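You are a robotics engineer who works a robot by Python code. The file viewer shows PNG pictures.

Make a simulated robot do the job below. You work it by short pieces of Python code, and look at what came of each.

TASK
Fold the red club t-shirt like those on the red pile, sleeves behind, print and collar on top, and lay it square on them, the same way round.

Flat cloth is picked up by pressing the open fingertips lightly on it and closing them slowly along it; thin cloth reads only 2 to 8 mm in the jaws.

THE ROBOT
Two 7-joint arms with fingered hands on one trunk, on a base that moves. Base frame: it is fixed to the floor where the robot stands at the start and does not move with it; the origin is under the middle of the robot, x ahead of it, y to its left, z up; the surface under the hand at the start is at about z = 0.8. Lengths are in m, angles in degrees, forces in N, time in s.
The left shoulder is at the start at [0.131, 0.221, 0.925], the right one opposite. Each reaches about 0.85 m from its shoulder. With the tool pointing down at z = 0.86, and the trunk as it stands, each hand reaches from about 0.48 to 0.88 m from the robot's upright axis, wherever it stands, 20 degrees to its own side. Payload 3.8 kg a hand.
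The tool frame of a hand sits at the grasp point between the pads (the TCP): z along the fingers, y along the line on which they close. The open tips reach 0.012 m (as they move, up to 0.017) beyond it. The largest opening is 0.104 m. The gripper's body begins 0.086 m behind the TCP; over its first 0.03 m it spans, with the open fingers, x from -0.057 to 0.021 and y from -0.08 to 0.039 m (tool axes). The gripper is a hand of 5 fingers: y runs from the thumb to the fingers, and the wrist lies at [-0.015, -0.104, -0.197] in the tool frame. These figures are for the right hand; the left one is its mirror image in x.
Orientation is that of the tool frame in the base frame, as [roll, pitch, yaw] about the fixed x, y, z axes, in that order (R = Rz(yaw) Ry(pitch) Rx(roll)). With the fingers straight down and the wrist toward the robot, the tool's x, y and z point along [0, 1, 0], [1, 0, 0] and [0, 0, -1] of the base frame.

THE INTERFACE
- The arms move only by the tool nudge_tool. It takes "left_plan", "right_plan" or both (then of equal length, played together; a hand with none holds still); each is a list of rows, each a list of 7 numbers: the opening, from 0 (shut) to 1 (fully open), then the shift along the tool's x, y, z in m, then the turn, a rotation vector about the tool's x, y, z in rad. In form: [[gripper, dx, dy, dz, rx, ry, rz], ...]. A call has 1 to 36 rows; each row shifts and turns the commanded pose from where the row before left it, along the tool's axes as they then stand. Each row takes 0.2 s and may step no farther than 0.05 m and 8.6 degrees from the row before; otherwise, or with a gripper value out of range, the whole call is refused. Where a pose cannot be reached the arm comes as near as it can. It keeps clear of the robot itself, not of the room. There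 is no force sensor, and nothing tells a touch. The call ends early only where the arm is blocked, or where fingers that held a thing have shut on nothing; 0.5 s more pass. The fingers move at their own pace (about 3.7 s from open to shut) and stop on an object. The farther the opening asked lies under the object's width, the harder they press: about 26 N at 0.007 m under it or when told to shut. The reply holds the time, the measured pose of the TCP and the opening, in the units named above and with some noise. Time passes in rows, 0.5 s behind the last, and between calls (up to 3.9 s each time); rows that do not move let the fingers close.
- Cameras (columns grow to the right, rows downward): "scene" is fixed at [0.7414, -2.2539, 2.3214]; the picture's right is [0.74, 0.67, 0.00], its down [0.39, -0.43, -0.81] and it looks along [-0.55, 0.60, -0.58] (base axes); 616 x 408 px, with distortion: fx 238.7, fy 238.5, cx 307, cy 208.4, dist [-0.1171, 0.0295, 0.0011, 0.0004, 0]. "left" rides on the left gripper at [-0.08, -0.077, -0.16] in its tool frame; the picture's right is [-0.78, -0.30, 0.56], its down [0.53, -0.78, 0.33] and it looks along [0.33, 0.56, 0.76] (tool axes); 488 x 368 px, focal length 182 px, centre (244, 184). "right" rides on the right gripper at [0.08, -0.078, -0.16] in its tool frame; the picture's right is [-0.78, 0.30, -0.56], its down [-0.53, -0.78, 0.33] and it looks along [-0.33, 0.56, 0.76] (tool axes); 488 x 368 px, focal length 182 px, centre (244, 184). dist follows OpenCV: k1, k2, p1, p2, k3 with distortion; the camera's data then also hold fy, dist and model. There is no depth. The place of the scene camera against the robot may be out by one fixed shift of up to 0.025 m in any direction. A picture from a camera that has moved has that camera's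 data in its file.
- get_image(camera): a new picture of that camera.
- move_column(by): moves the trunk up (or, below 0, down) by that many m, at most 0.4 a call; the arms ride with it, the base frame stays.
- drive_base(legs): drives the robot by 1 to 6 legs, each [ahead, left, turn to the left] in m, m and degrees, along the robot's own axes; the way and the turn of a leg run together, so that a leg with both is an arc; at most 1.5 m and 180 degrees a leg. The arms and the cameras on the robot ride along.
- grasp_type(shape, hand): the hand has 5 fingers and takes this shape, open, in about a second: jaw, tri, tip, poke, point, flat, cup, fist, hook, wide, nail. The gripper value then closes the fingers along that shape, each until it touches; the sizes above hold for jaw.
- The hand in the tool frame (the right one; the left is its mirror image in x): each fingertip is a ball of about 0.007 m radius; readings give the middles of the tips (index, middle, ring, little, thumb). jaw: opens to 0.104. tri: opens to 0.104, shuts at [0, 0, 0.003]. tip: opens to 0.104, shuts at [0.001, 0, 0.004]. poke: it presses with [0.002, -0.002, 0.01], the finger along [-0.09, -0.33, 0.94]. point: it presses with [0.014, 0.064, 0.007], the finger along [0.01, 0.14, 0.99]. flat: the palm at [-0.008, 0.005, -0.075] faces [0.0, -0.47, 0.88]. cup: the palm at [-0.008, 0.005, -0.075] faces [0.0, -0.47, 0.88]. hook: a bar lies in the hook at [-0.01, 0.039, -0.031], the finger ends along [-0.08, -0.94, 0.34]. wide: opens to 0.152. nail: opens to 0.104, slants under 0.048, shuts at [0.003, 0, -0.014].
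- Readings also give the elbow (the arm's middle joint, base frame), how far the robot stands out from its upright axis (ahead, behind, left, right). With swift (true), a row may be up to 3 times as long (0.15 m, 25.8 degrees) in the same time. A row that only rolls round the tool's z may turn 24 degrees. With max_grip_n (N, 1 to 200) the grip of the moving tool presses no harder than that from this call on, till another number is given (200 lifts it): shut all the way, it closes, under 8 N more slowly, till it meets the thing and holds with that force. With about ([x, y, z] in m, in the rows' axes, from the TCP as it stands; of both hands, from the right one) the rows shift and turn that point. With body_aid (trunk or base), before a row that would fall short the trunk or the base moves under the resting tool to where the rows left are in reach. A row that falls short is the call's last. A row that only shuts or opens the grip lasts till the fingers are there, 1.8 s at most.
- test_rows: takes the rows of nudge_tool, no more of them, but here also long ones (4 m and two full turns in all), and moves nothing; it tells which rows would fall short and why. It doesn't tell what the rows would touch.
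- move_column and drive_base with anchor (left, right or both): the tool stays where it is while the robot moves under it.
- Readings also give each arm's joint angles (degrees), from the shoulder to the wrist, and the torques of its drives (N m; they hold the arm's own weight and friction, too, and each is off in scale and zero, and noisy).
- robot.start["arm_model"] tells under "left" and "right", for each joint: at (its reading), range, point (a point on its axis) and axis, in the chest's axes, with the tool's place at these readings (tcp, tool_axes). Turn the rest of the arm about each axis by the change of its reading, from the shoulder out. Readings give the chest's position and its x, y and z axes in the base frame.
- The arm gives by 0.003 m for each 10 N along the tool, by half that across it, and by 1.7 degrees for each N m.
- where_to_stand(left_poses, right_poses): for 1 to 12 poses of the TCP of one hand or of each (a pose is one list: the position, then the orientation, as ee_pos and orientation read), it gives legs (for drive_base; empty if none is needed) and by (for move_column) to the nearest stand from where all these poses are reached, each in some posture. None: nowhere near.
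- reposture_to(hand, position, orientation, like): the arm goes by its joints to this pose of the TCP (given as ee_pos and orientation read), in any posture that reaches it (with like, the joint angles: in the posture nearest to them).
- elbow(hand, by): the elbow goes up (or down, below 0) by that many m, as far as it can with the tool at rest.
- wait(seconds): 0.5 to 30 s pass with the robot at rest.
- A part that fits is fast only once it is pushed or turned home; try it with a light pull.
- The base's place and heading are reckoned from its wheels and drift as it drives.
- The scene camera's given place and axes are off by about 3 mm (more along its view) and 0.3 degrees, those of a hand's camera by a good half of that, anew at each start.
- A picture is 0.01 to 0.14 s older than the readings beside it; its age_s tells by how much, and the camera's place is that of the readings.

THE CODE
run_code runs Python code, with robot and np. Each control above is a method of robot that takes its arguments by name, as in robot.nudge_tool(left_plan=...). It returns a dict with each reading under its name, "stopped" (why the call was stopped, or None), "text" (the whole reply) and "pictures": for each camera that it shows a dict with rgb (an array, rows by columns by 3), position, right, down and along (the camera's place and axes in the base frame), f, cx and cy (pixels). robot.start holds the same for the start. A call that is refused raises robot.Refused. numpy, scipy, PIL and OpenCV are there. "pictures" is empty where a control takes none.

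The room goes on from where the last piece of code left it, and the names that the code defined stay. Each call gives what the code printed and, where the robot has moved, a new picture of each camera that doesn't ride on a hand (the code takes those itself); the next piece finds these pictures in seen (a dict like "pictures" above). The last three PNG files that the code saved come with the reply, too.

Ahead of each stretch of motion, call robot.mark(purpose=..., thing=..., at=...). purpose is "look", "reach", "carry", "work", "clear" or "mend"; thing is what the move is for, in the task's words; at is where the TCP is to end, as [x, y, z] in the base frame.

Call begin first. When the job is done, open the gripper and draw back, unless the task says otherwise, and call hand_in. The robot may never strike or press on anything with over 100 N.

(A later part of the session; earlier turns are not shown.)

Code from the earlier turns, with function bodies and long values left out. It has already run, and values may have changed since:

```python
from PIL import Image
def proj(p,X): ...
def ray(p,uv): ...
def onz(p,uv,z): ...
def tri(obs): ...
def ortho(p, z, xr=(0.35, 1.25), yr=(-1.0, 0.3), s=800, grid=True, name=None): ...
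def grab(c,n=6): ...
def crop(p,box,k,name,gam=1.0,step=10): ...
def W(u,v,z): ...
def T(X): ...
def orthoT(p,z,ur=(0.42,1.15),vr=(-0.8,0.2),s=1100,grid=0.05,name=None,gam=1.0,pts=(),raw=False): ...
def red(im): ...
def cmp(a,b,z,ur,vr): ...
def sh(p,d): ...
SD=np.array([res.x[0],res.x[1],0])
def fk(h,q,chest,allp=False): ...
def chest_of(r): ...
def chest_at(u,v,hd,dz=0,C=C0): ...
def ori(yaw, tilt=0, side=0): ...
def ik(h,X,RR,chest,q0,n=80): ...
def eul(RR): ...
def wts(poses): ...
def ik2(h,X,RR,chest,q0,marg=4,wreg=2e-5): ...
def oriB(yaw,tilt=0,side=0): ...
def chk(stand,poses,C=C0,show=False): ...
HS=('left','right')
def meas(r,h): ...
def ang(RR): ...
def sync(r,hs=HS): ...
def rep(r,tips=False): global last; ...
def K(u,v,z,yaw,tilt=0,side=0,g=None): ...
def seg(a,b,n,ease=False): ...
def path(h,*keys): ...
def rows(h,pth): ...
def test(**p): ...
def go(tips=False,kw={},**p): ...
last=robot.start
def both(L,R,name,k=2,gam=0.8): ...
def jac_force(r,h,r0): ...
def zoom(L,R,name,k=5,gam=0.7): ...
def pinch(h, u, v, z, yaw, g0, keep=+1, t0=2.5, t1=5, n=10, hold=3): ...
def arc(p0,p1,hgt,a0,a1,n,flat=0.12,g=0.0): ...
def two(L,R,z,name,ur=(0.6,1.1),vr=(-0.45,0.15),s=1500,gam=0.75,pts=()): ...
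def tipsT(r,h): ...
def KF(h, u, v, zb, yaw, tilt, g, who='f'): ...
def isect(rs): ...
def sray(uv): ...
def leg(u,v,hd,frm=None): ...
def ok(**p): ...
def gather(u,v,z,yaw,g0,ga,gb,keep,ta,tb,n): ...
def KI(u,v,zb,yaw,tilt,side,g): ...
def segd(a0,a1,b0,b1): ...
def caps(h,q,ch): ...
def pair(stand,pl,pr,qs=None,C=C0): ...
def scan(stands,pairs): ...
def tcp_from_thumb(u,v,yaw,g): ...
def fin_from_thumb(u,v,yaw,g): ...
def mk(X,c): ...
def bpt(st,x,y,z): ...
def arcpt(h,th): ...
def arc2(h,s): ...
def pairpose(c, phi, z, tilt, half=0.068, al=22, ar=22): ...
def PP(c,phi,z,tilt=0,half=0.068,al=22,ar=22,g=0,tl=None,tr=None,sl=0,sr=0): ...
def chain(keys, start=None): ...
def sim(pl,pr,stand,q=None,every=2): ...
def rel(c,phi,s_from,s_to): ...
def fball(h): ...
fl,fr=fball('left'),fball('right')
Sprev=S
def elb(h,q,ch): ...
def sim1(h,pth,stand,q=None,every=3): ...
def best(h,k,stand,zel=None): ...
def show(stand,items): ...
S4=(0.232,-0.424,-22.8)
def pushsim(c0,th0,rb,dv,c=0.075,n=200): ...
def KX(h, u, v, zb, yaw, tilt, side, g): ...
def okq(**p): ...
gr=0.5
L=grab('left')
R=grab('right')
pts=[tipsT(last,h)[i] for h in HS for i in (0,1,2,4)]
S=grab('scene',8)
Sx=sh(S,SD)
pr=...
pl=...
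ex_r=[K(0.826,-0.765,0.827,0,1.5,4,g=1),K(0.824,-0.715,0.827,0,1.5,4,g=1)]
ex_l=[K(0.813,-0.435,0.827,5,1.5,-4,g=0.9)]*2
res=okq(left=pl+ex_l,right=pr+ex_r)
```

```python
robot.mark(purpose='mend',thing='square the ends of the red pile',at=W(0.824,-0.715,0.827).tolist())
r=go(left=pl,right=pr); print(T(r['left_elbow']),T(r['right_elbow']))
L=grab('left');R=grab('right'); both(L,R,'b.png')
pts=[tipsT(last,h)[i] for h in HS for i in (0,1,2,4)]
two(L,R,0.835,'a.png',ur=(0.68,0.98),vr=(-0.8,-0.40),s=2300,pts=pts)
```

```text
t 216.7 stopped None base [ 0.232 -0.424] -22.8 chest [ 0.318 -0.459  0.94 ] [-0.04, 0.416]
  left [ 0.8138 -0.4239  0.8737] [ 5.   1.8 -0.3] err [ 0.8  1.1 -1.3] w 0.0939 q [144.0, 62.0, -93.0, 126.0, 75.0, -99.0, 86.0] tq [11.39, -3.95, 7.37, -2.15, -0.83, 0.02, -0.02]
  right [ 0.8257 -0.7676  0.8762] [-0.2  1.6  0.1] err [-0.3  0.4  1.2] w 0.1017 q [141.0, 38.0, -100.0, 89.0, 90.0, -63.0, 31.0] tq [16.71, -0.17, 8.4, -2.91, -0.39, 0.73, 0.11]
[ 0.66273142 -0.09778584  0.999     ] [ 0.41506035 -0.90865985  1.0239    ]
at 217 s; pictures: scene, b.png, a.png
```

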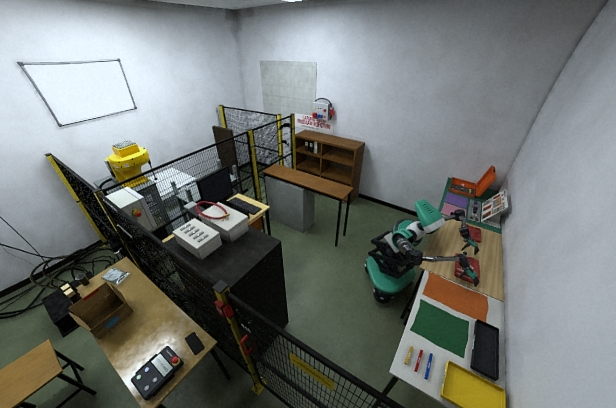

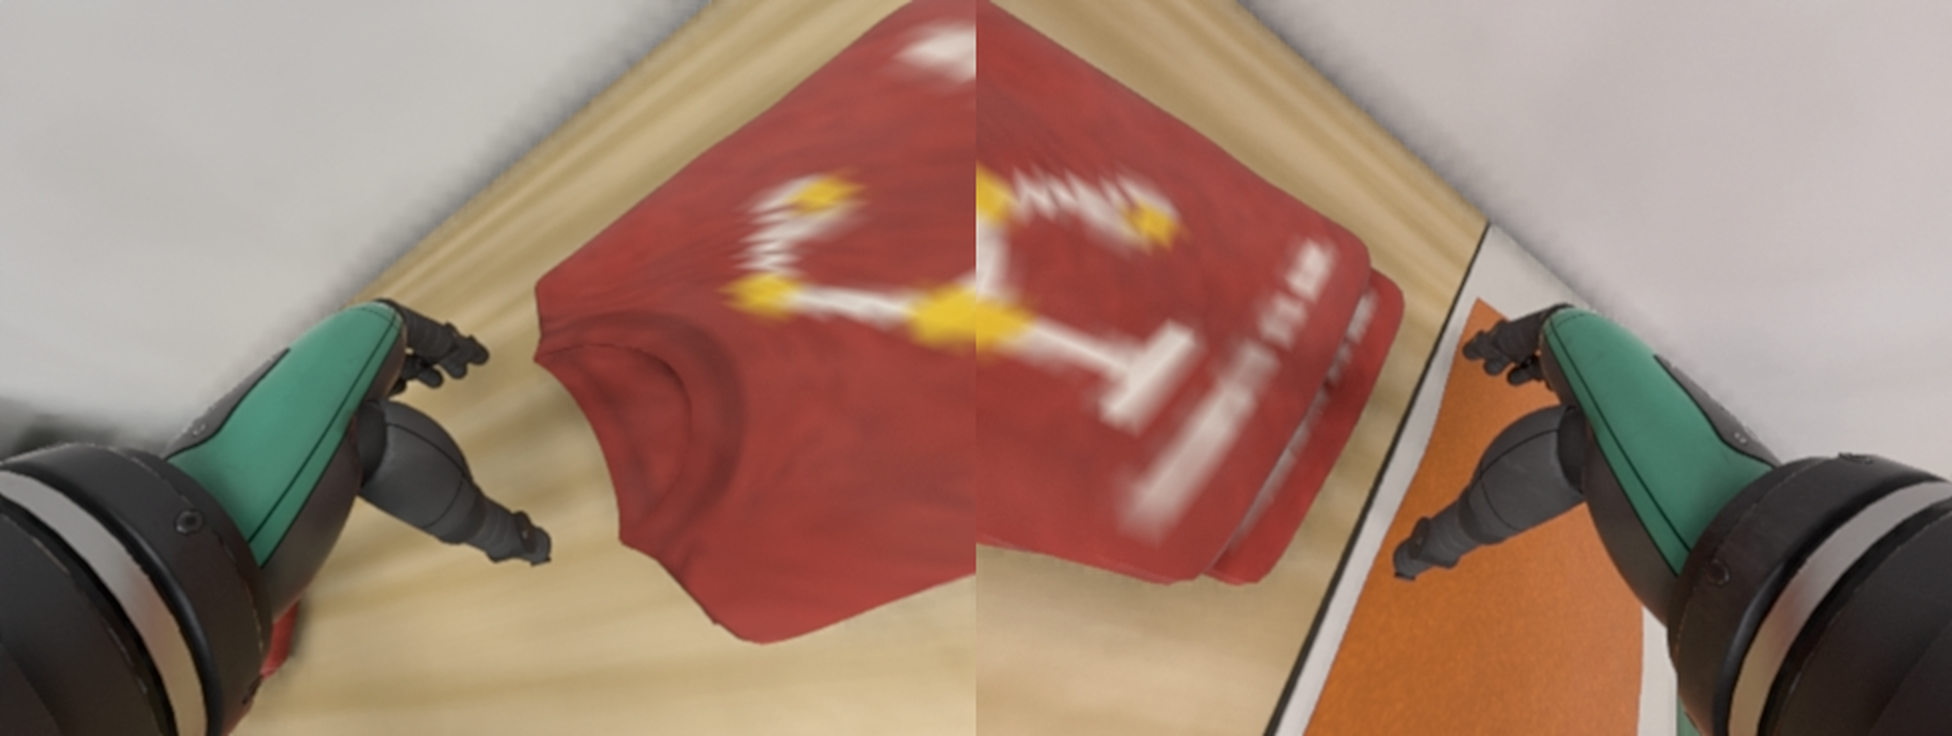

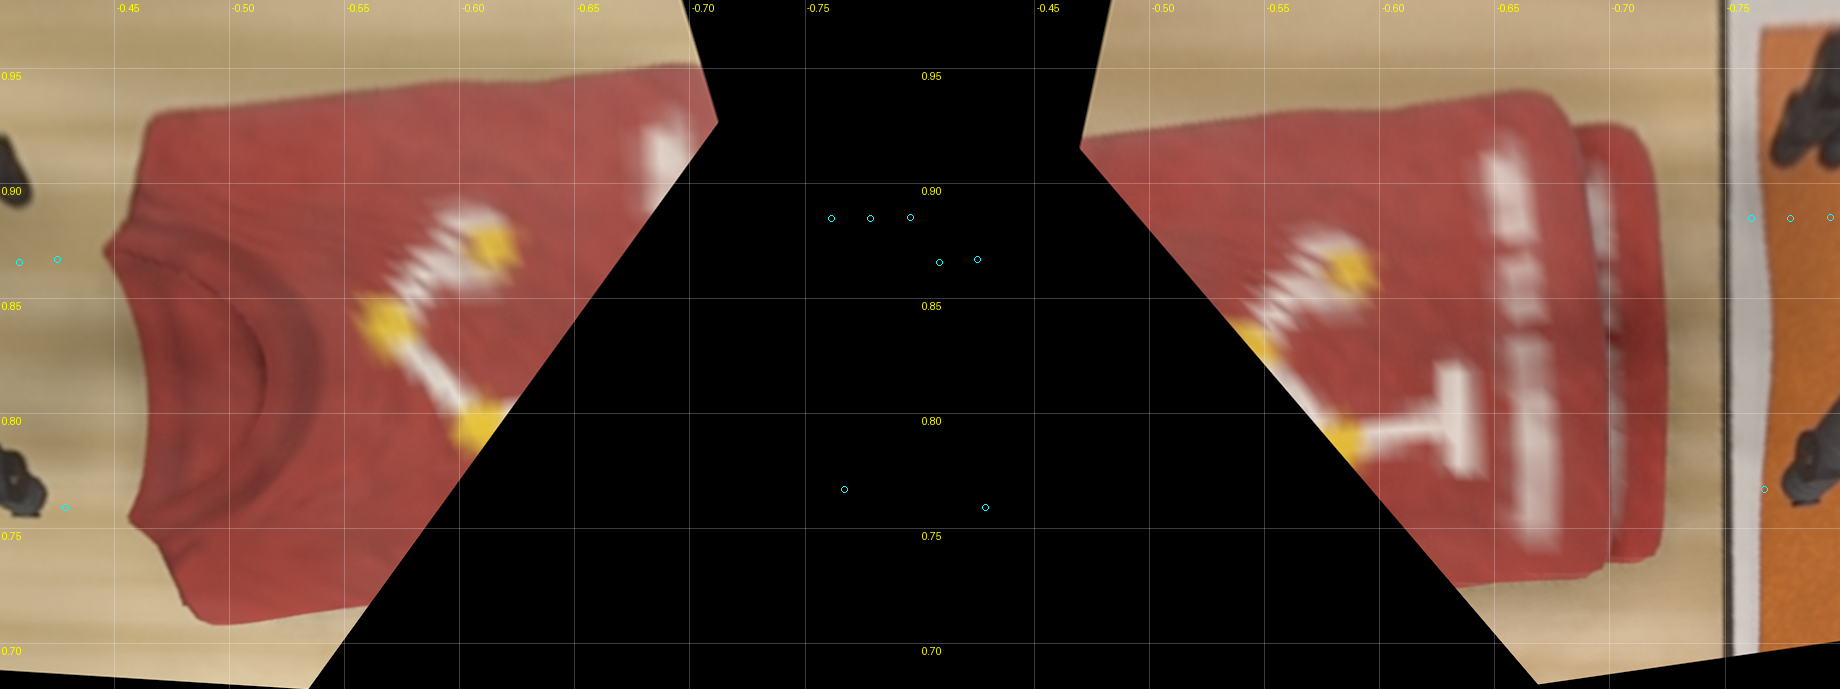

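```python
rfree=last
pr=path('right',(K(0.826,-0.755,0.828,0,1.5,4,g=1),4),(K(0.825,-0.712,0.827,0.5,1.5,4,g=1),8,1))
pl=path('left',(K(0.811,-0.428,0.828,5,1.5,-4,g=0.9),4),(K(0.811,-0.439,0.827,5,1.5,-4,g=0.9),3),(K(0.811,-0.439,0.827,5,1.5,-4,g=0.9),5))
if ok(left=pl,right=pr): r=go(left=pl,right=pr); print(T(r['left_elbow']),T(r['right_elbow']))
for h in HS: print(h,tipsT(r,h).round(3).tolist())
L=grab('left');R=grab('right'); both(L,R,'b.png')
pts=[tipsT(last,h)[i] for h in HS for i in (0,1,2,4)]
two(L,R,0.85,'a.png',ur=(0.68,0.98),vr=(-0.8,-0.40),s=2300,pts=pts)
S=grab('scene',8); crop(S,(435,240,500,295),15,'c.png',gam=0.7,step=5)
```

```text
t 219.6 stopped None base [ 0.232 -0.424] -22.8 chest [ 0.318 -0.459  0.941] [-0.04, 0.416]
  left [ 0.8116 -0.4383  0.8261] [ 5.1  1.5 -4. ] err [ 0.6  0.7 -0.9] w 0.0939 q [138.0, 64.0, -95.0, 130.0, 68.0, -93.0, 92.0] tq [11.73, -3.02, 7.58, -1.52, -0.81, 0.01, -0.03]
  right [ 0.8249 -0.7126  0.828 ] [0.4 1.7 3.9] err [-0.1 -0.6  1. ] w 0.1005 q [137.0, 36.0, -101.0, 95.0, 86.0, -57.0, 42.0] tq [16.31, -0.35, 8.55, -1.96, -0.34, 1.03, 0.14]
[ 0.66531027 -0.09413213  0.981     ] [ 0.42868593 -0.90486595  1.0098    ]
left [[0.862, -0.439, 0.822], [0.863, -0.423, 0.823], [0.864, -0.407, 0.826], [0.86, -0.39, 0.841], [0.757, -0.443, 0.822]]
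right [[0.883, -0.706, 0.828], [0.885, -0.723, 0.825], [0.885, -0.74, 0.828], [0.882, -0.757, 0.847], [0.766, -0.713, 0.824]]
at 220 s; pictures: scene, b.png, a.png, c.png
```

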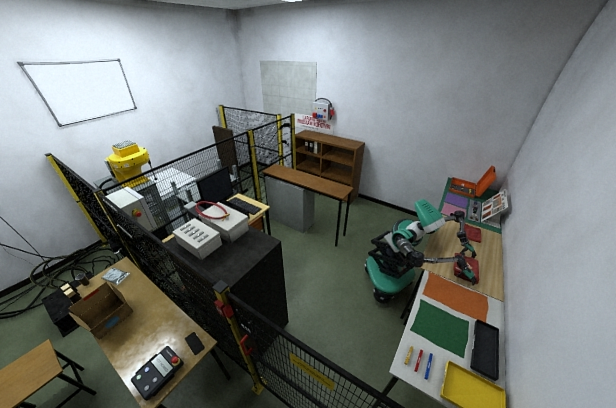

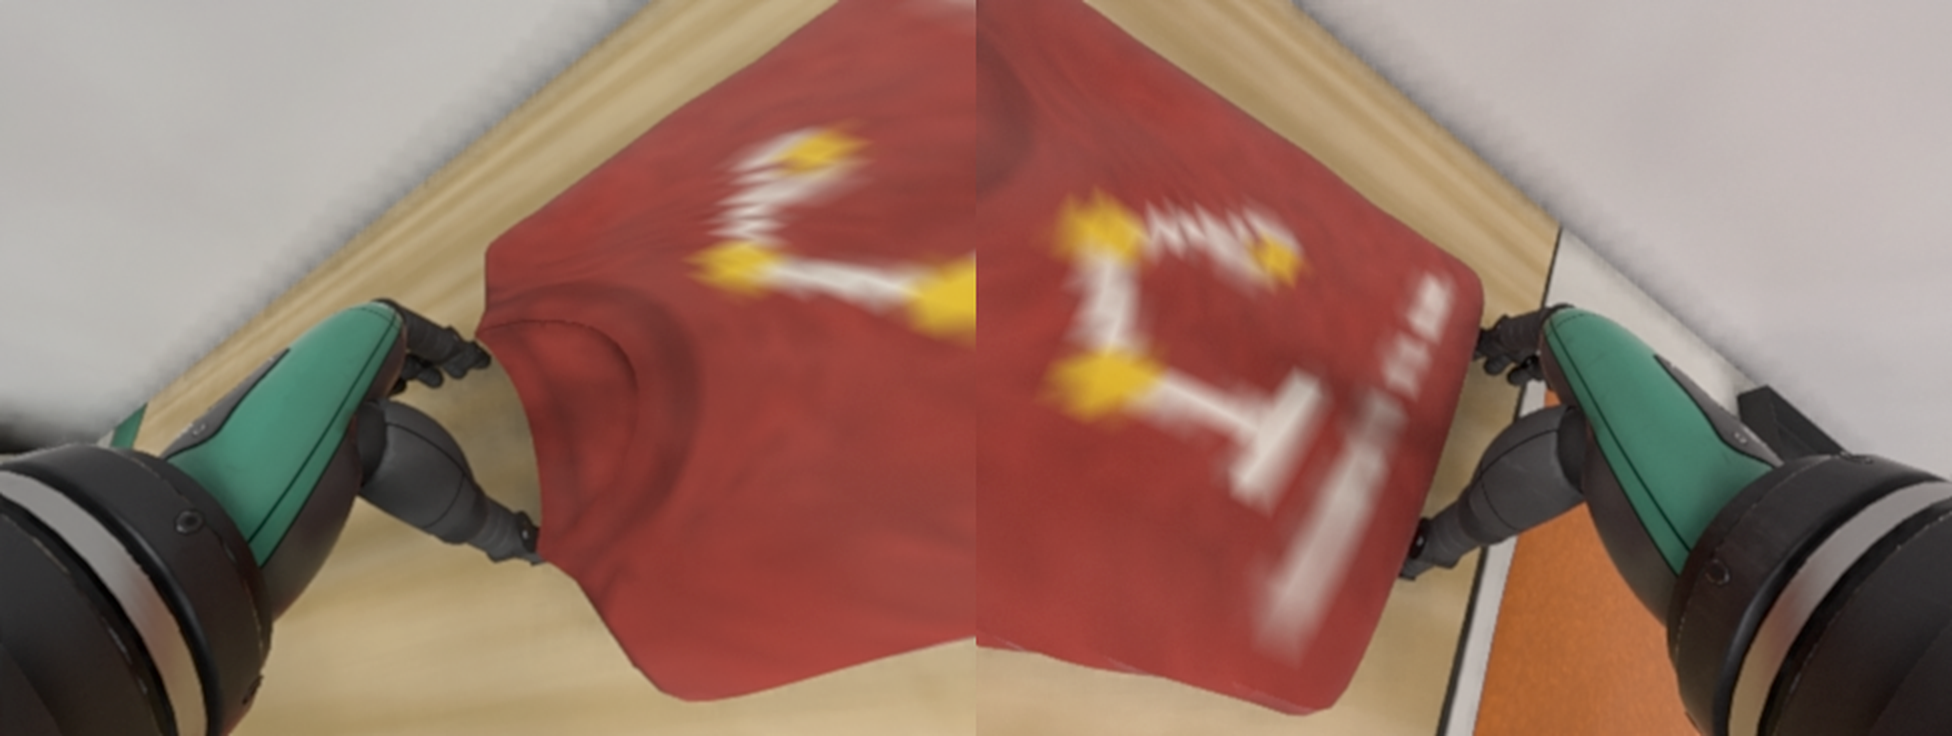

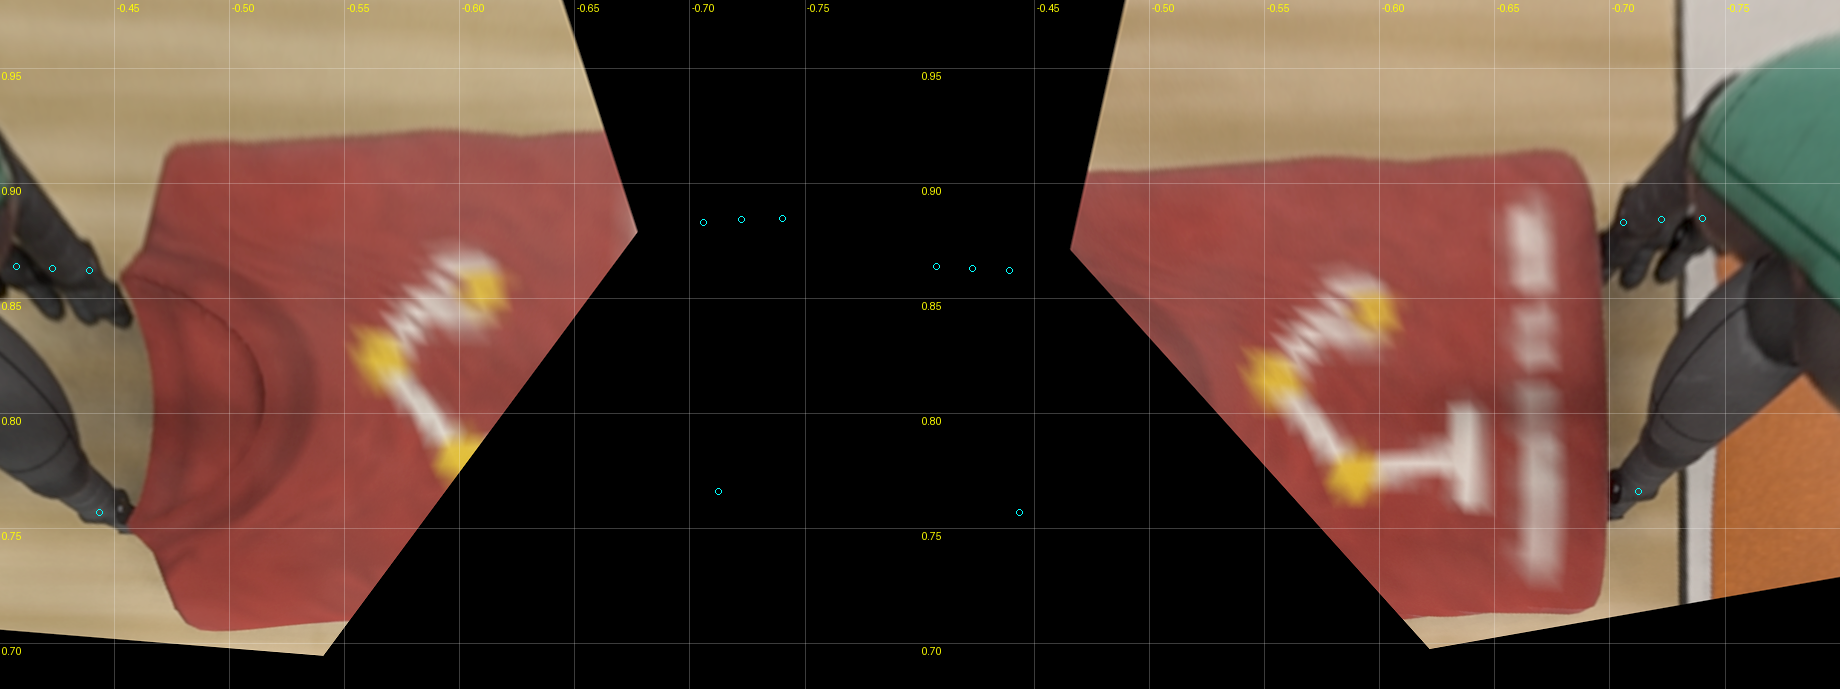

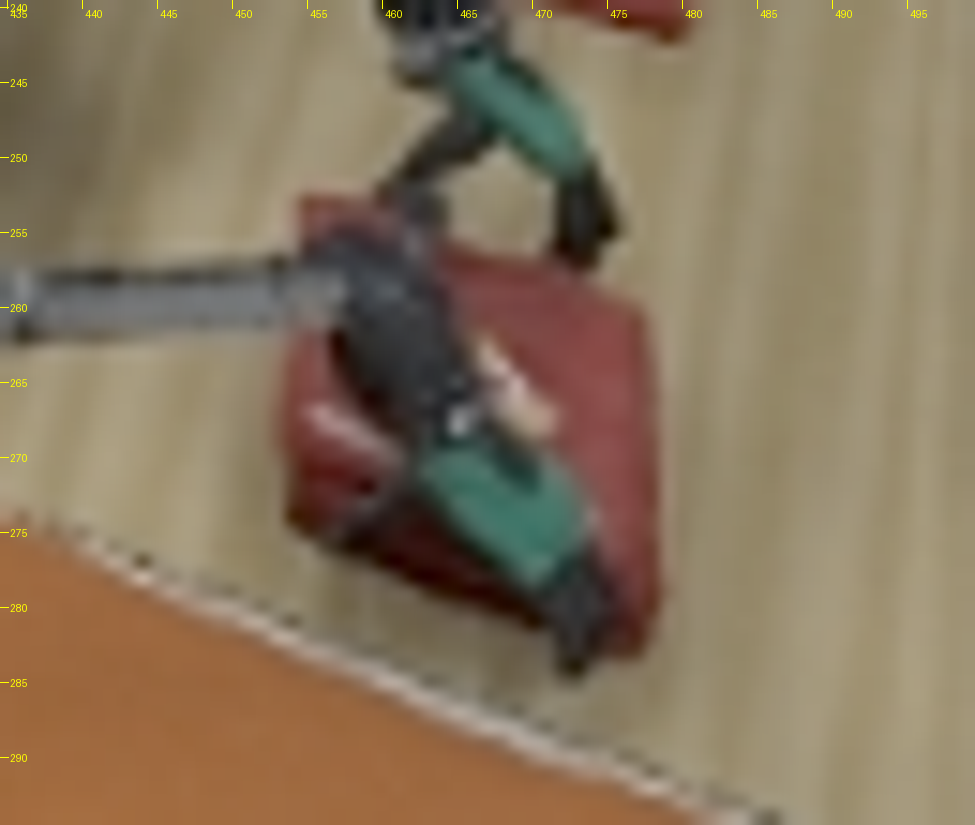

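```python
def relK(u,v,z,yaw,tilt,g,s_from,s_to,side=0):
    c,p=rel((u,v),yaw,s_from,s_to); return K(c[0],c[1],z,p,tilt,side,g=g)
S1=(0.229,-0.262,17)
kl=relK(0.752,-0.125,0.92,58,3,0.52,S1,S4); kr=relK(0.897,-0.135,0.92,104,3,0.52,S1,S4)
print(T(kl[0]),ang(kl[1]),T(kr[0]),ang(kr[1]))
pl=path('left',(K(0.811,-0.429,0.845,5,1.5,-3,g=0.9),2),(K(0.808,-0.43,0.90,6,1.5,0,g=0.85),2),(K(0.78,-0.50,0.925,10,2,0,g=0.7),3),(kl,6))
pr=path('right',(K(0.825,-0.723,0.845,1,1.5,3,g=1),2),(K(0.826,-0.728,0.90,5,1.5,0,g=0.95),2),(K(0.828,-0.74,0.92,26,2,0,g=0.8),3),(kr,6))
res=okq(left=pl,right=pr); print(res); q=sim(pl,pr,S4,every=3)
kl2=KF('left',0.744,-0.161,0.8095,68,10,0.49,'t'); kr2=KF('right',0.910,-0.155,0.8092,112,10,0.49,'t')
q=sim([kl2,KF('left',fl[0],fl[1],fl[2],68,16,0.27,'f')],[kr2,KF('right',fr[0],fr[1],fr[2],112,16,0.27,'f')],S1,q,every=1)
```

```text
[ 0.72150731 -0.65352253  0.92      ] [18.2  3.   0. ] [ 0.82650733 -0.75402127  0.92      ] [64.2  3.   0. ]
OK
0 [139  65 -94 130  70 -95  91] e 0 el [ 0.66 -0.09  0.98] [ 137   36 -100   94   87  -58   40] e 0 el [ 0.43 -0.91  1.01] 94
3 [ 145   60  -90  124   78 -103   86] e 0 el [ 0.67 -0.11  1.01] [141  34 -96  88  93 -65  29] e 0 el [ 0.43 -0.9   1.03] 93
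6 [ 147   43  -89  116   82 -109   98] e 0 el [ 0.69 -0.18  1.05] [136  34 -88  78 106 -67  -3] e 0 el [ 0.44 -0.9   1.02] 68
9 [ 147   26  -89  106   84 -112  109] e 0 el [ 0.69 -0.27  1.07] [131  31 -82  67 116 -75 -29] e 0 el [ 0.45 -0.89  1.  ] 35
12 [ 148    9  -92   91   87 -113  116] e 0 el [ 0.67 -0.35  1.08] [129  23 -78  51 122 -88 -53] e 0 el [ 0.48 -0.87  1.  ] 22
0 [ 142    1 -102   92   83 -113  134] e 0 el [0.55 0.04 1.05] [116  26 -77  54 125 -82 -66] e 0 el [ 0.71 -0.45  0.93] 28
1 [ 144   -1 -106   93   83 -113  134] e 0 el [0.55 0.03 1.06] [113  26 -74  54 128 -80 -68] e 0 el [ 0.71 -0.45  0.92] 30
at 220 s; pictures: scene
```

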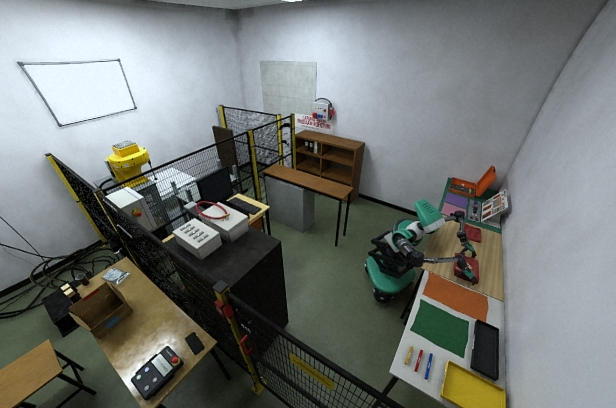

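```python
robot.mark(purpose='reach',thing='closed end of the folded red club t-shirt',at=W(0.755,-0.131,0.82).tolist())
r=go(left=pl,right=pr); print(T(r['left_elbow']),T(r['right_elbow']))
Lq=grab('left');Rq=grab('right'); both(Lq,Rq,'b.png')
two(Lq,Rq,0.853,'a.png',ur=(0.68,0.98),vr=(-0.78,-0.40),s=2300)
```

```text
t 223.4 stopped None base [ 0.232 -0.424] -22.8 chest [ 0.318 -0.459  0.942] [-0.04, 0.416]
  left [ 0.7218 -0.6536  0.9195] [18.4  3.  -0.4] err [ 0.3 -0.1 -0.5] w 0.0543 q [150.0, 8.0, -93.0, 91.0, 88.0, -111.0, 116.0] tq [14.34, 2.96, 6.83, -2.95, -0.72, -0.47, -0.03]
  right [ 0.8271 -0.7551  0.9213] [64.2  2.9  0. ] err [ 0.6 -1.1  1.3] w 0.054 q [130.0, 23.0, -79.0, 49.0, 123.0, -88.0, -54.0] tq [18.92, -0.2, 6.54, -0.51, 0.63, 0.56, 0.09]
[ 0.66566553 -0.35110854  1.0861    ] [ 0.48188454 -0.8603607   0.998     ]
at 223 s; pictures: scene, b.png, a.png
```

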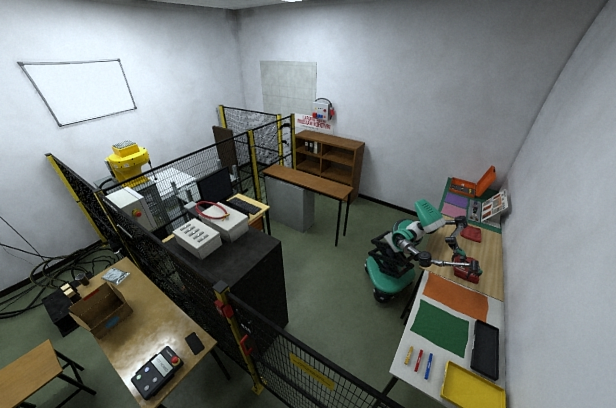

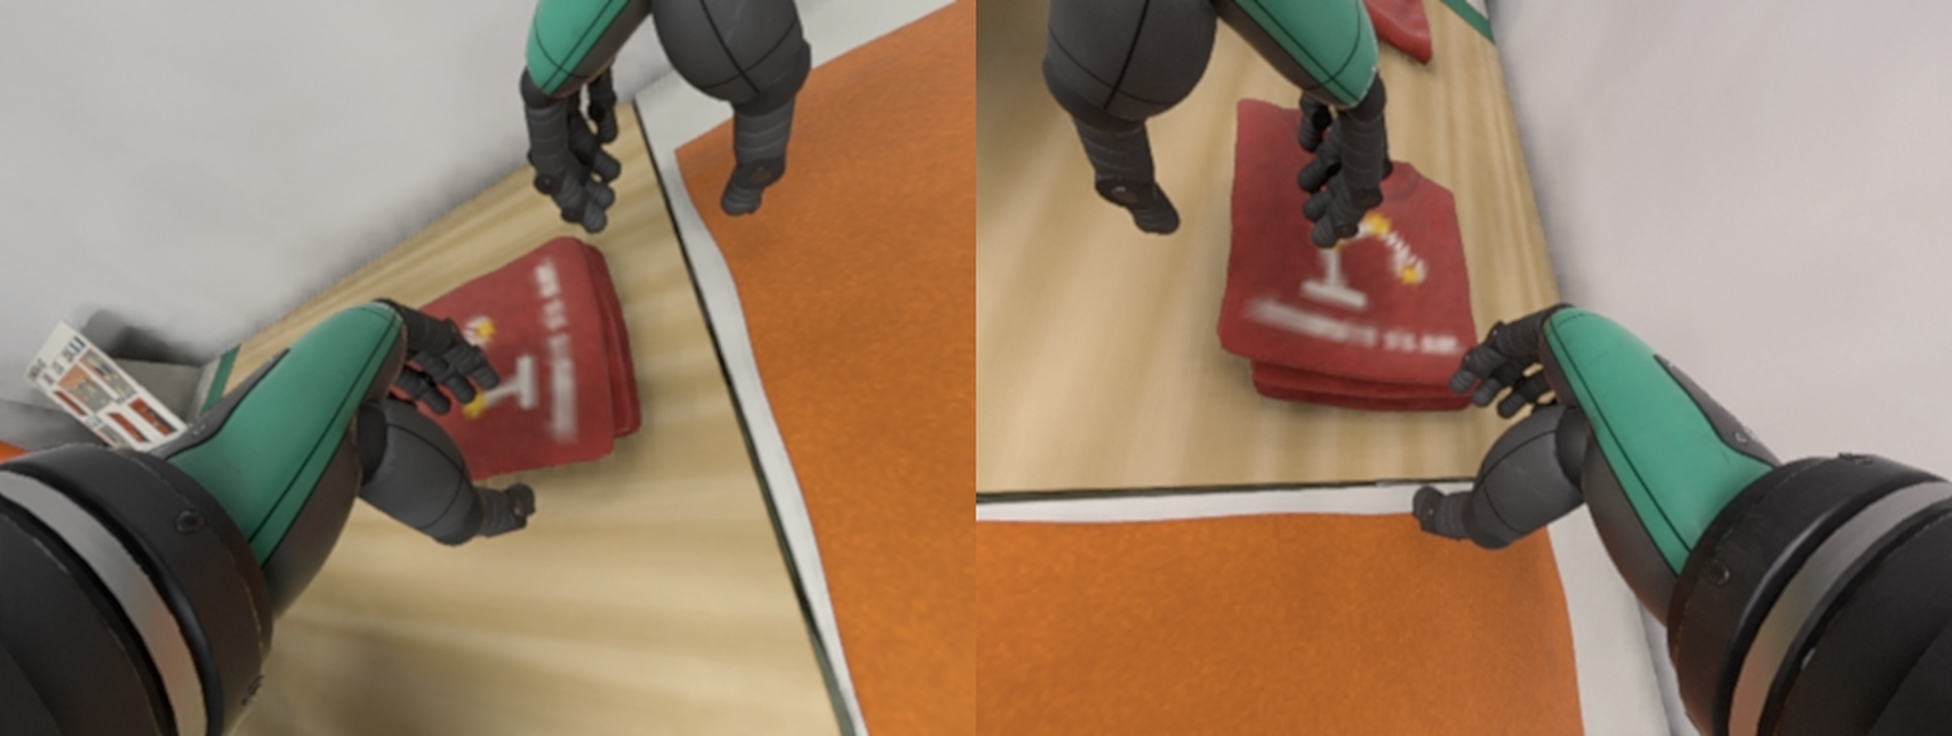

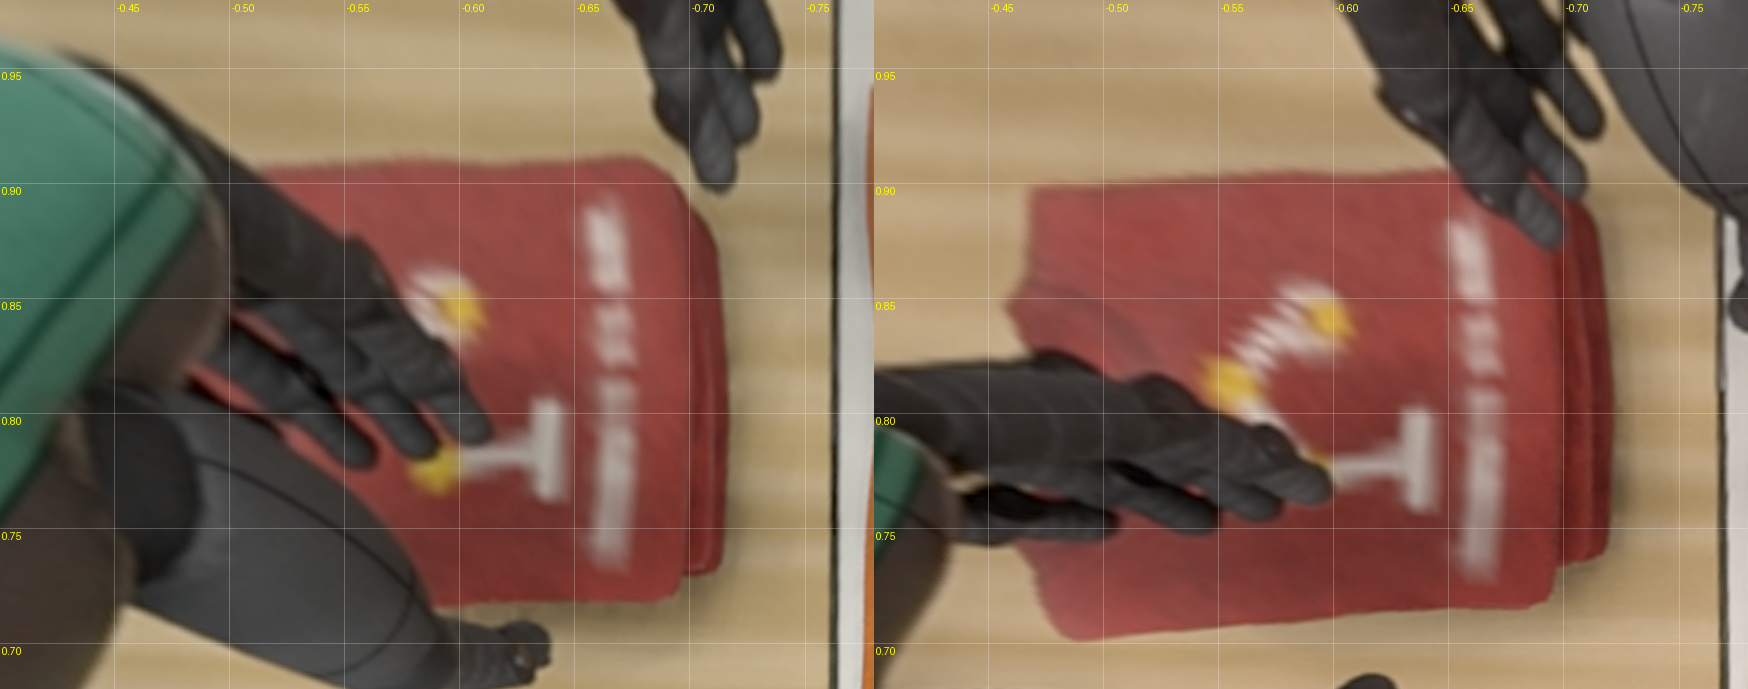

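```python
crop(Rq,(110,150,270,215),10,'a.png',gam=0.6)
for nm,px,z in [('T',(121.5,170),0.847),('M',(138.5,183),0.829),('B',(139,192),0.812)]:
    print(nm,T(onz(Rq,px,z)).round(3))
for nm,px,z in [('T',(304,228.5),0.847),('M',(313,218),0.829),('B',(318,216),0.812)]:
    print(nm,T(onz(Lq,px,z)).round(3))
ktop=KF('left',0.690,-0.578,0.885,12,20,0.52,'t');k1=KF('left',0.696,-0.578,0.848,12,22,0.52,'t');k2=KF('left',0.719,-0.578,0.848,12,22,0.52,'t')
pl=path('left',(ktop,4),(k1,2),(k2,4))
print(okq(left=pl)); q=sim1('left',pl,S4)
```

```text
T [ 0.717 -0.686  0.847]
M [ 0.738 -0.691  0.829]
B [ 0.741 -0.697  0.812]
T [ 0.72  -0.69   0.847]
M [ 0.736 -0.699  0.829]
B [ 0.742 -0.702  0.812]
OK
0 [ 151   12  -94   99   86 -112  118] e 0 elbow [ 0.673 -0.335  1.09 ] wrist [ 0.59 -0.65  1.1 ]
3 [ 154   21  -98  120   79 -113  122] e 0 elbow [ 0.675 -0.288  1.098] wrist [ 0.56 -0.59  1.05]
6 [ 152   20 -103  122   74 -111  126] e 0 elbow [ 0.682 -0.296  1.086] wrist [ 0.56 -0.59  1.01]
9 [ 152   21 -105  121   72 -110  124] e 0 elbow [ 0.684 -0.29   1.084] wrist [ 0.58 -0.59  1.01]
at 223 s; pictures: scene, a.png
```

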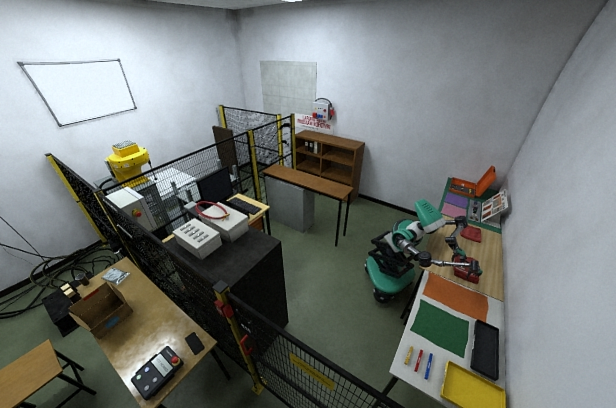

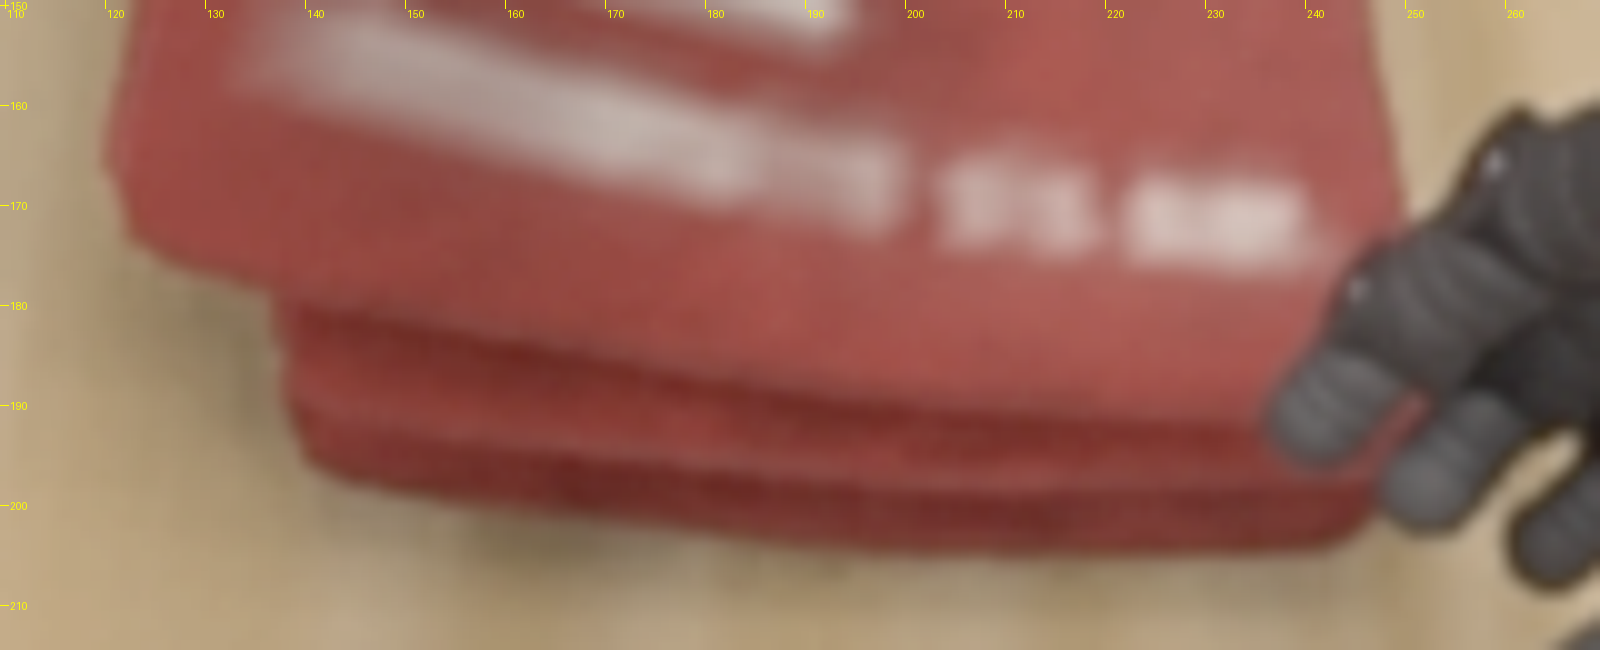

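```python
robot.mark(purpose='mend',thing='nudge the top shirt of the red pile flush',at=T(k2[0]).tolist() and k2[0].tolist())
ktop=KF('left',0.686,-0.58,0.885,12,20,0.52,'t');k1=KF('left',0.689,-0.58,0.8475,12,22,0.52,'t');k2=KF('left',0.718,-0.58,0.8475,12,22,0.52,'t')
pl=path('left',(ktop,4),(k1,2),(k2,5,1))
if ok(left=pl): r=go(left=pl)
L=grab('left');R=grab('right'); both(L,R,'b.png')
two(L,R,0.853,'a.png',ur=(0.68,0.98),vr=(-0.78,-0.40),s=2300)
```

```text
t 226.1 stopped None base [ 0.232 -0.424] -22.8 chest [ 0.318 -0.459  0.942] [-0.04, 0.416]
  left [ 0.7495 -0.5732  0.863 ] [12.  21.9  0. ] err [ 0.8  0.2 -0.4] w 0.0549 q [154.0, 19.0, -107.0, 119.0, 74.0, -107.0, 124.0] tq [12.48, 0.65, 6.05, -2.97, -0.96, -0.73, 0.02]
  right [ 0.8269 -0.7546  0.921 ] [64.3  2.9  0. ] err [ 0.4 -0.5  1. ] w 0.054 q [130.0, 23.0, -79.0, 49.0, 123.0, -88.0, -54.0] tq [19.15, -0.04, 6.43, -0.82, 0.65, 0.51, 0.07]
at 226 s; pictures: scene, b.png, a.png
```

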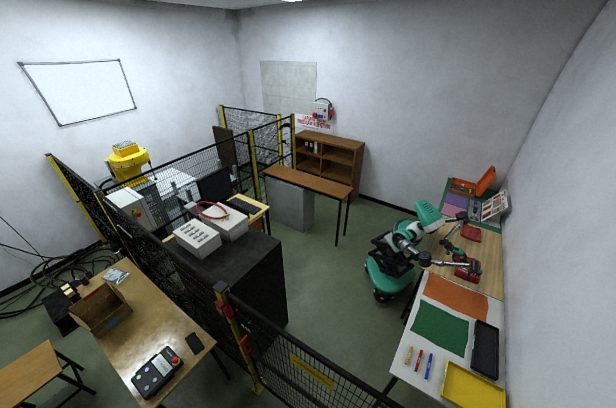

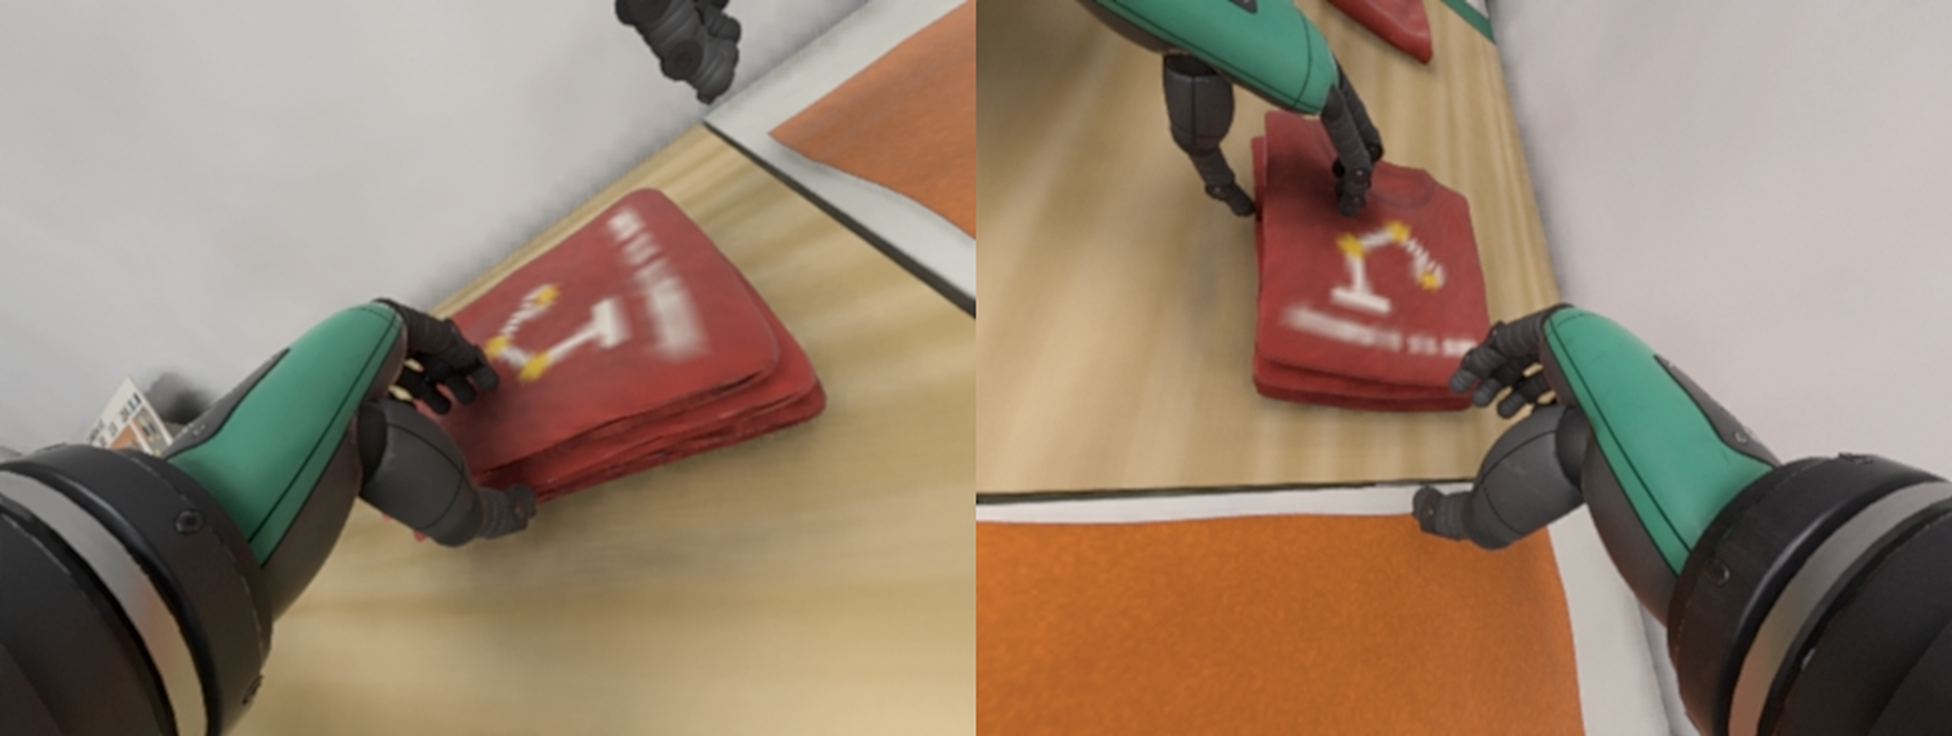

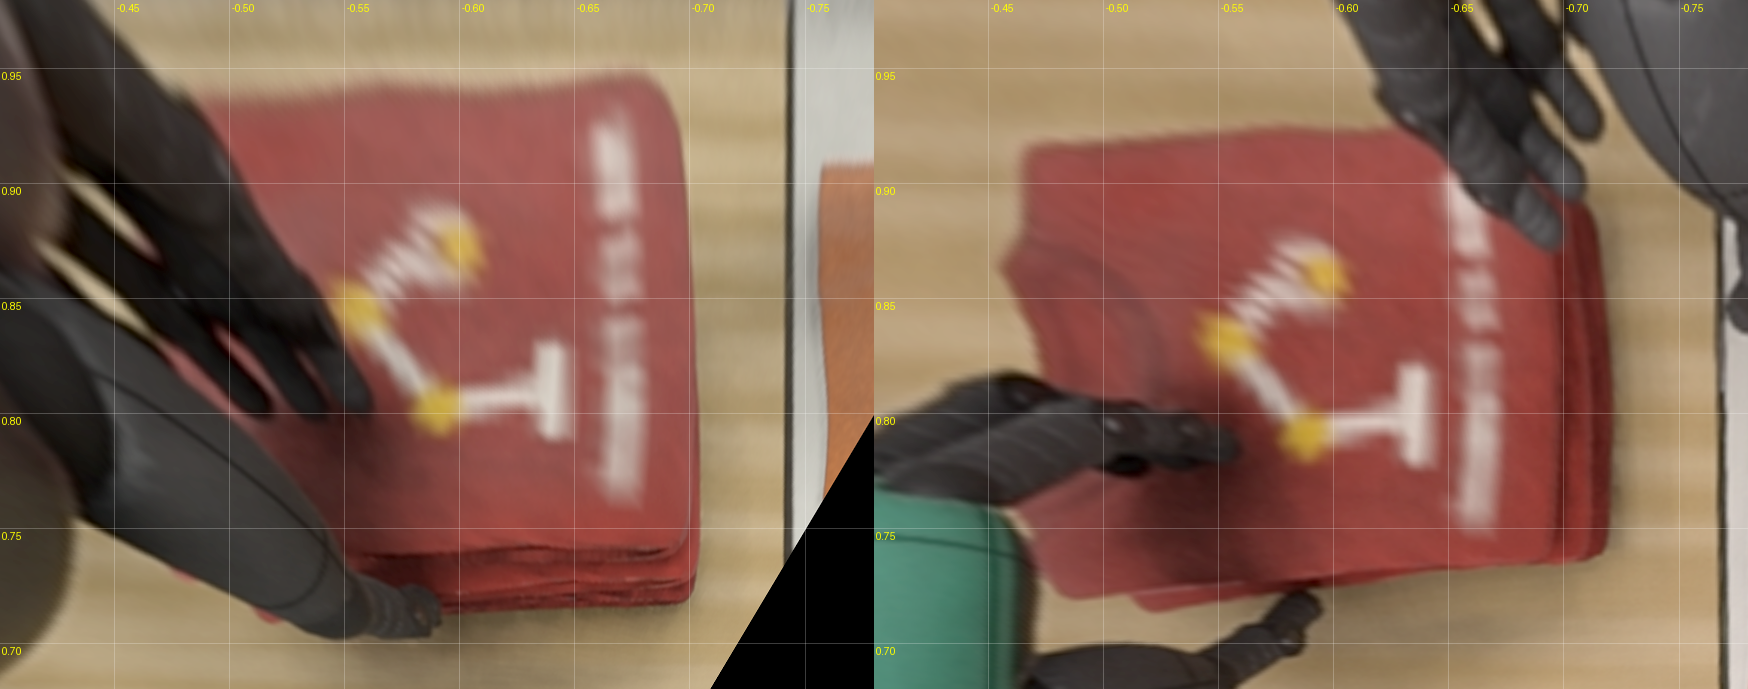

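```python
robot.mark(purpose='reach',thing='closed end of the folded red club t-shirt',at=W(0.755,-0.131,0.82).tolist())
pl=path('left',(KF('left',0.708,-0.58,0.856,12,21,0.52,'t'),2),(KF('left',0.70,-0.60,0.895,13,14,0.52,'t'),2),(kl,4))
if ok(left=pl):
    r=go(left=pl); print(T(r['left_elbow']),T(r['right_elbow']))
    lg=leg(*S1); print(lg)
    r=robot.drive_base(legs=[lg]); sync(r); rep(r); print(T(r['left_elbow']),T(r['right_elbow']))
L=grab('left');R=grab('right'); both(L,R,'b.png')
pts=[tipsT(last,h)[i] for h in HS for i in (0,1,2,4)]
two(L,R,0.818,'a.png',ur=(0.68,0.98),vr=(-0.22,0.14),s=2400,pts=pts)
S=grab('scene',8); Sres=S
a=orthoT(sh(S,SD),0.85,(0.6,1.05),(-0.8,-0.3),1800,gam=0.8);b=orthoT(sh(Sprev,SD),0.85,(0.6,1.05),(-0.8,-0.3),1800,gam=0.8)
Image.fromarray(np.hstack([np.array(b),np.array(a)])).save('c.png')
```

```text
t 228.2 stopped None base [ 0.232 -0.424] -22.8 chest [ 0.317 -0.458  0.942] [-0.04, 0.416]
  left [ 0.7212 -0.6532  0.9199] [18.3  3.2 -0. ] err [-0.3  0.3 -0.1] w 0.0546 q [152.0, 8.0, -96.0, 90.0, 91.0, -109.0, 115.0] tq [14.69, 3.45, 6.43, -3.1, -0.83, -0.38, 0.03]
  right [ 0.8267 -0.7547  0.9209] [64.2  2.9  0. ] err [ 0.2 -0.7  0.9] w 0.054 q [130.0, 23.0, -79.0, 49.0, 123.0, -88.0, -54.0] tq [18.76, 0.01, 6.45, -0.56, 0.67, 0.6, 0.09]
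[ 0.65795426 -0.34993543  1.0989    ] [ 0.48100982 -0.86012648  0.9981    ]
[-0.011085461353266842, 0.16460733276068484, 39.849999999999994]
t 230.8 stopped None base [ 0.225 -0.264] 18.0 chest [ 0.318 -0.23   0.942] [-0.041, 0.415]
  left [ 0.7516 -0.1155  0.9195] [58.8  3.1 -0.2] err [0. 0. 0.] w 0.0546 q [152.0, 8.0, -96.0, 91.0, 91.0, -109.0, 116.0] tq [14.52, 2.01, 6.79, -3.42, -0.71, -0.51, -0.04]
  right [ 0.8969 -0.1242  0.9209] [104.8   2.9   0. ] err [0. 0. 0.] w 0.054 q [130.0, 23.0, -79.0, 49.0, 123.0, -88.0, -54.0] tq [18.58, 0.3, 6.45, -0.48, 0.62, 0.49, 0.06]
[0.50594606 0.07374547 1.0979    ] [ 0.70326448 -0.42975795  0.9979    ]
at 231 s; pictures: scene, b.png, a.png, c.png
```

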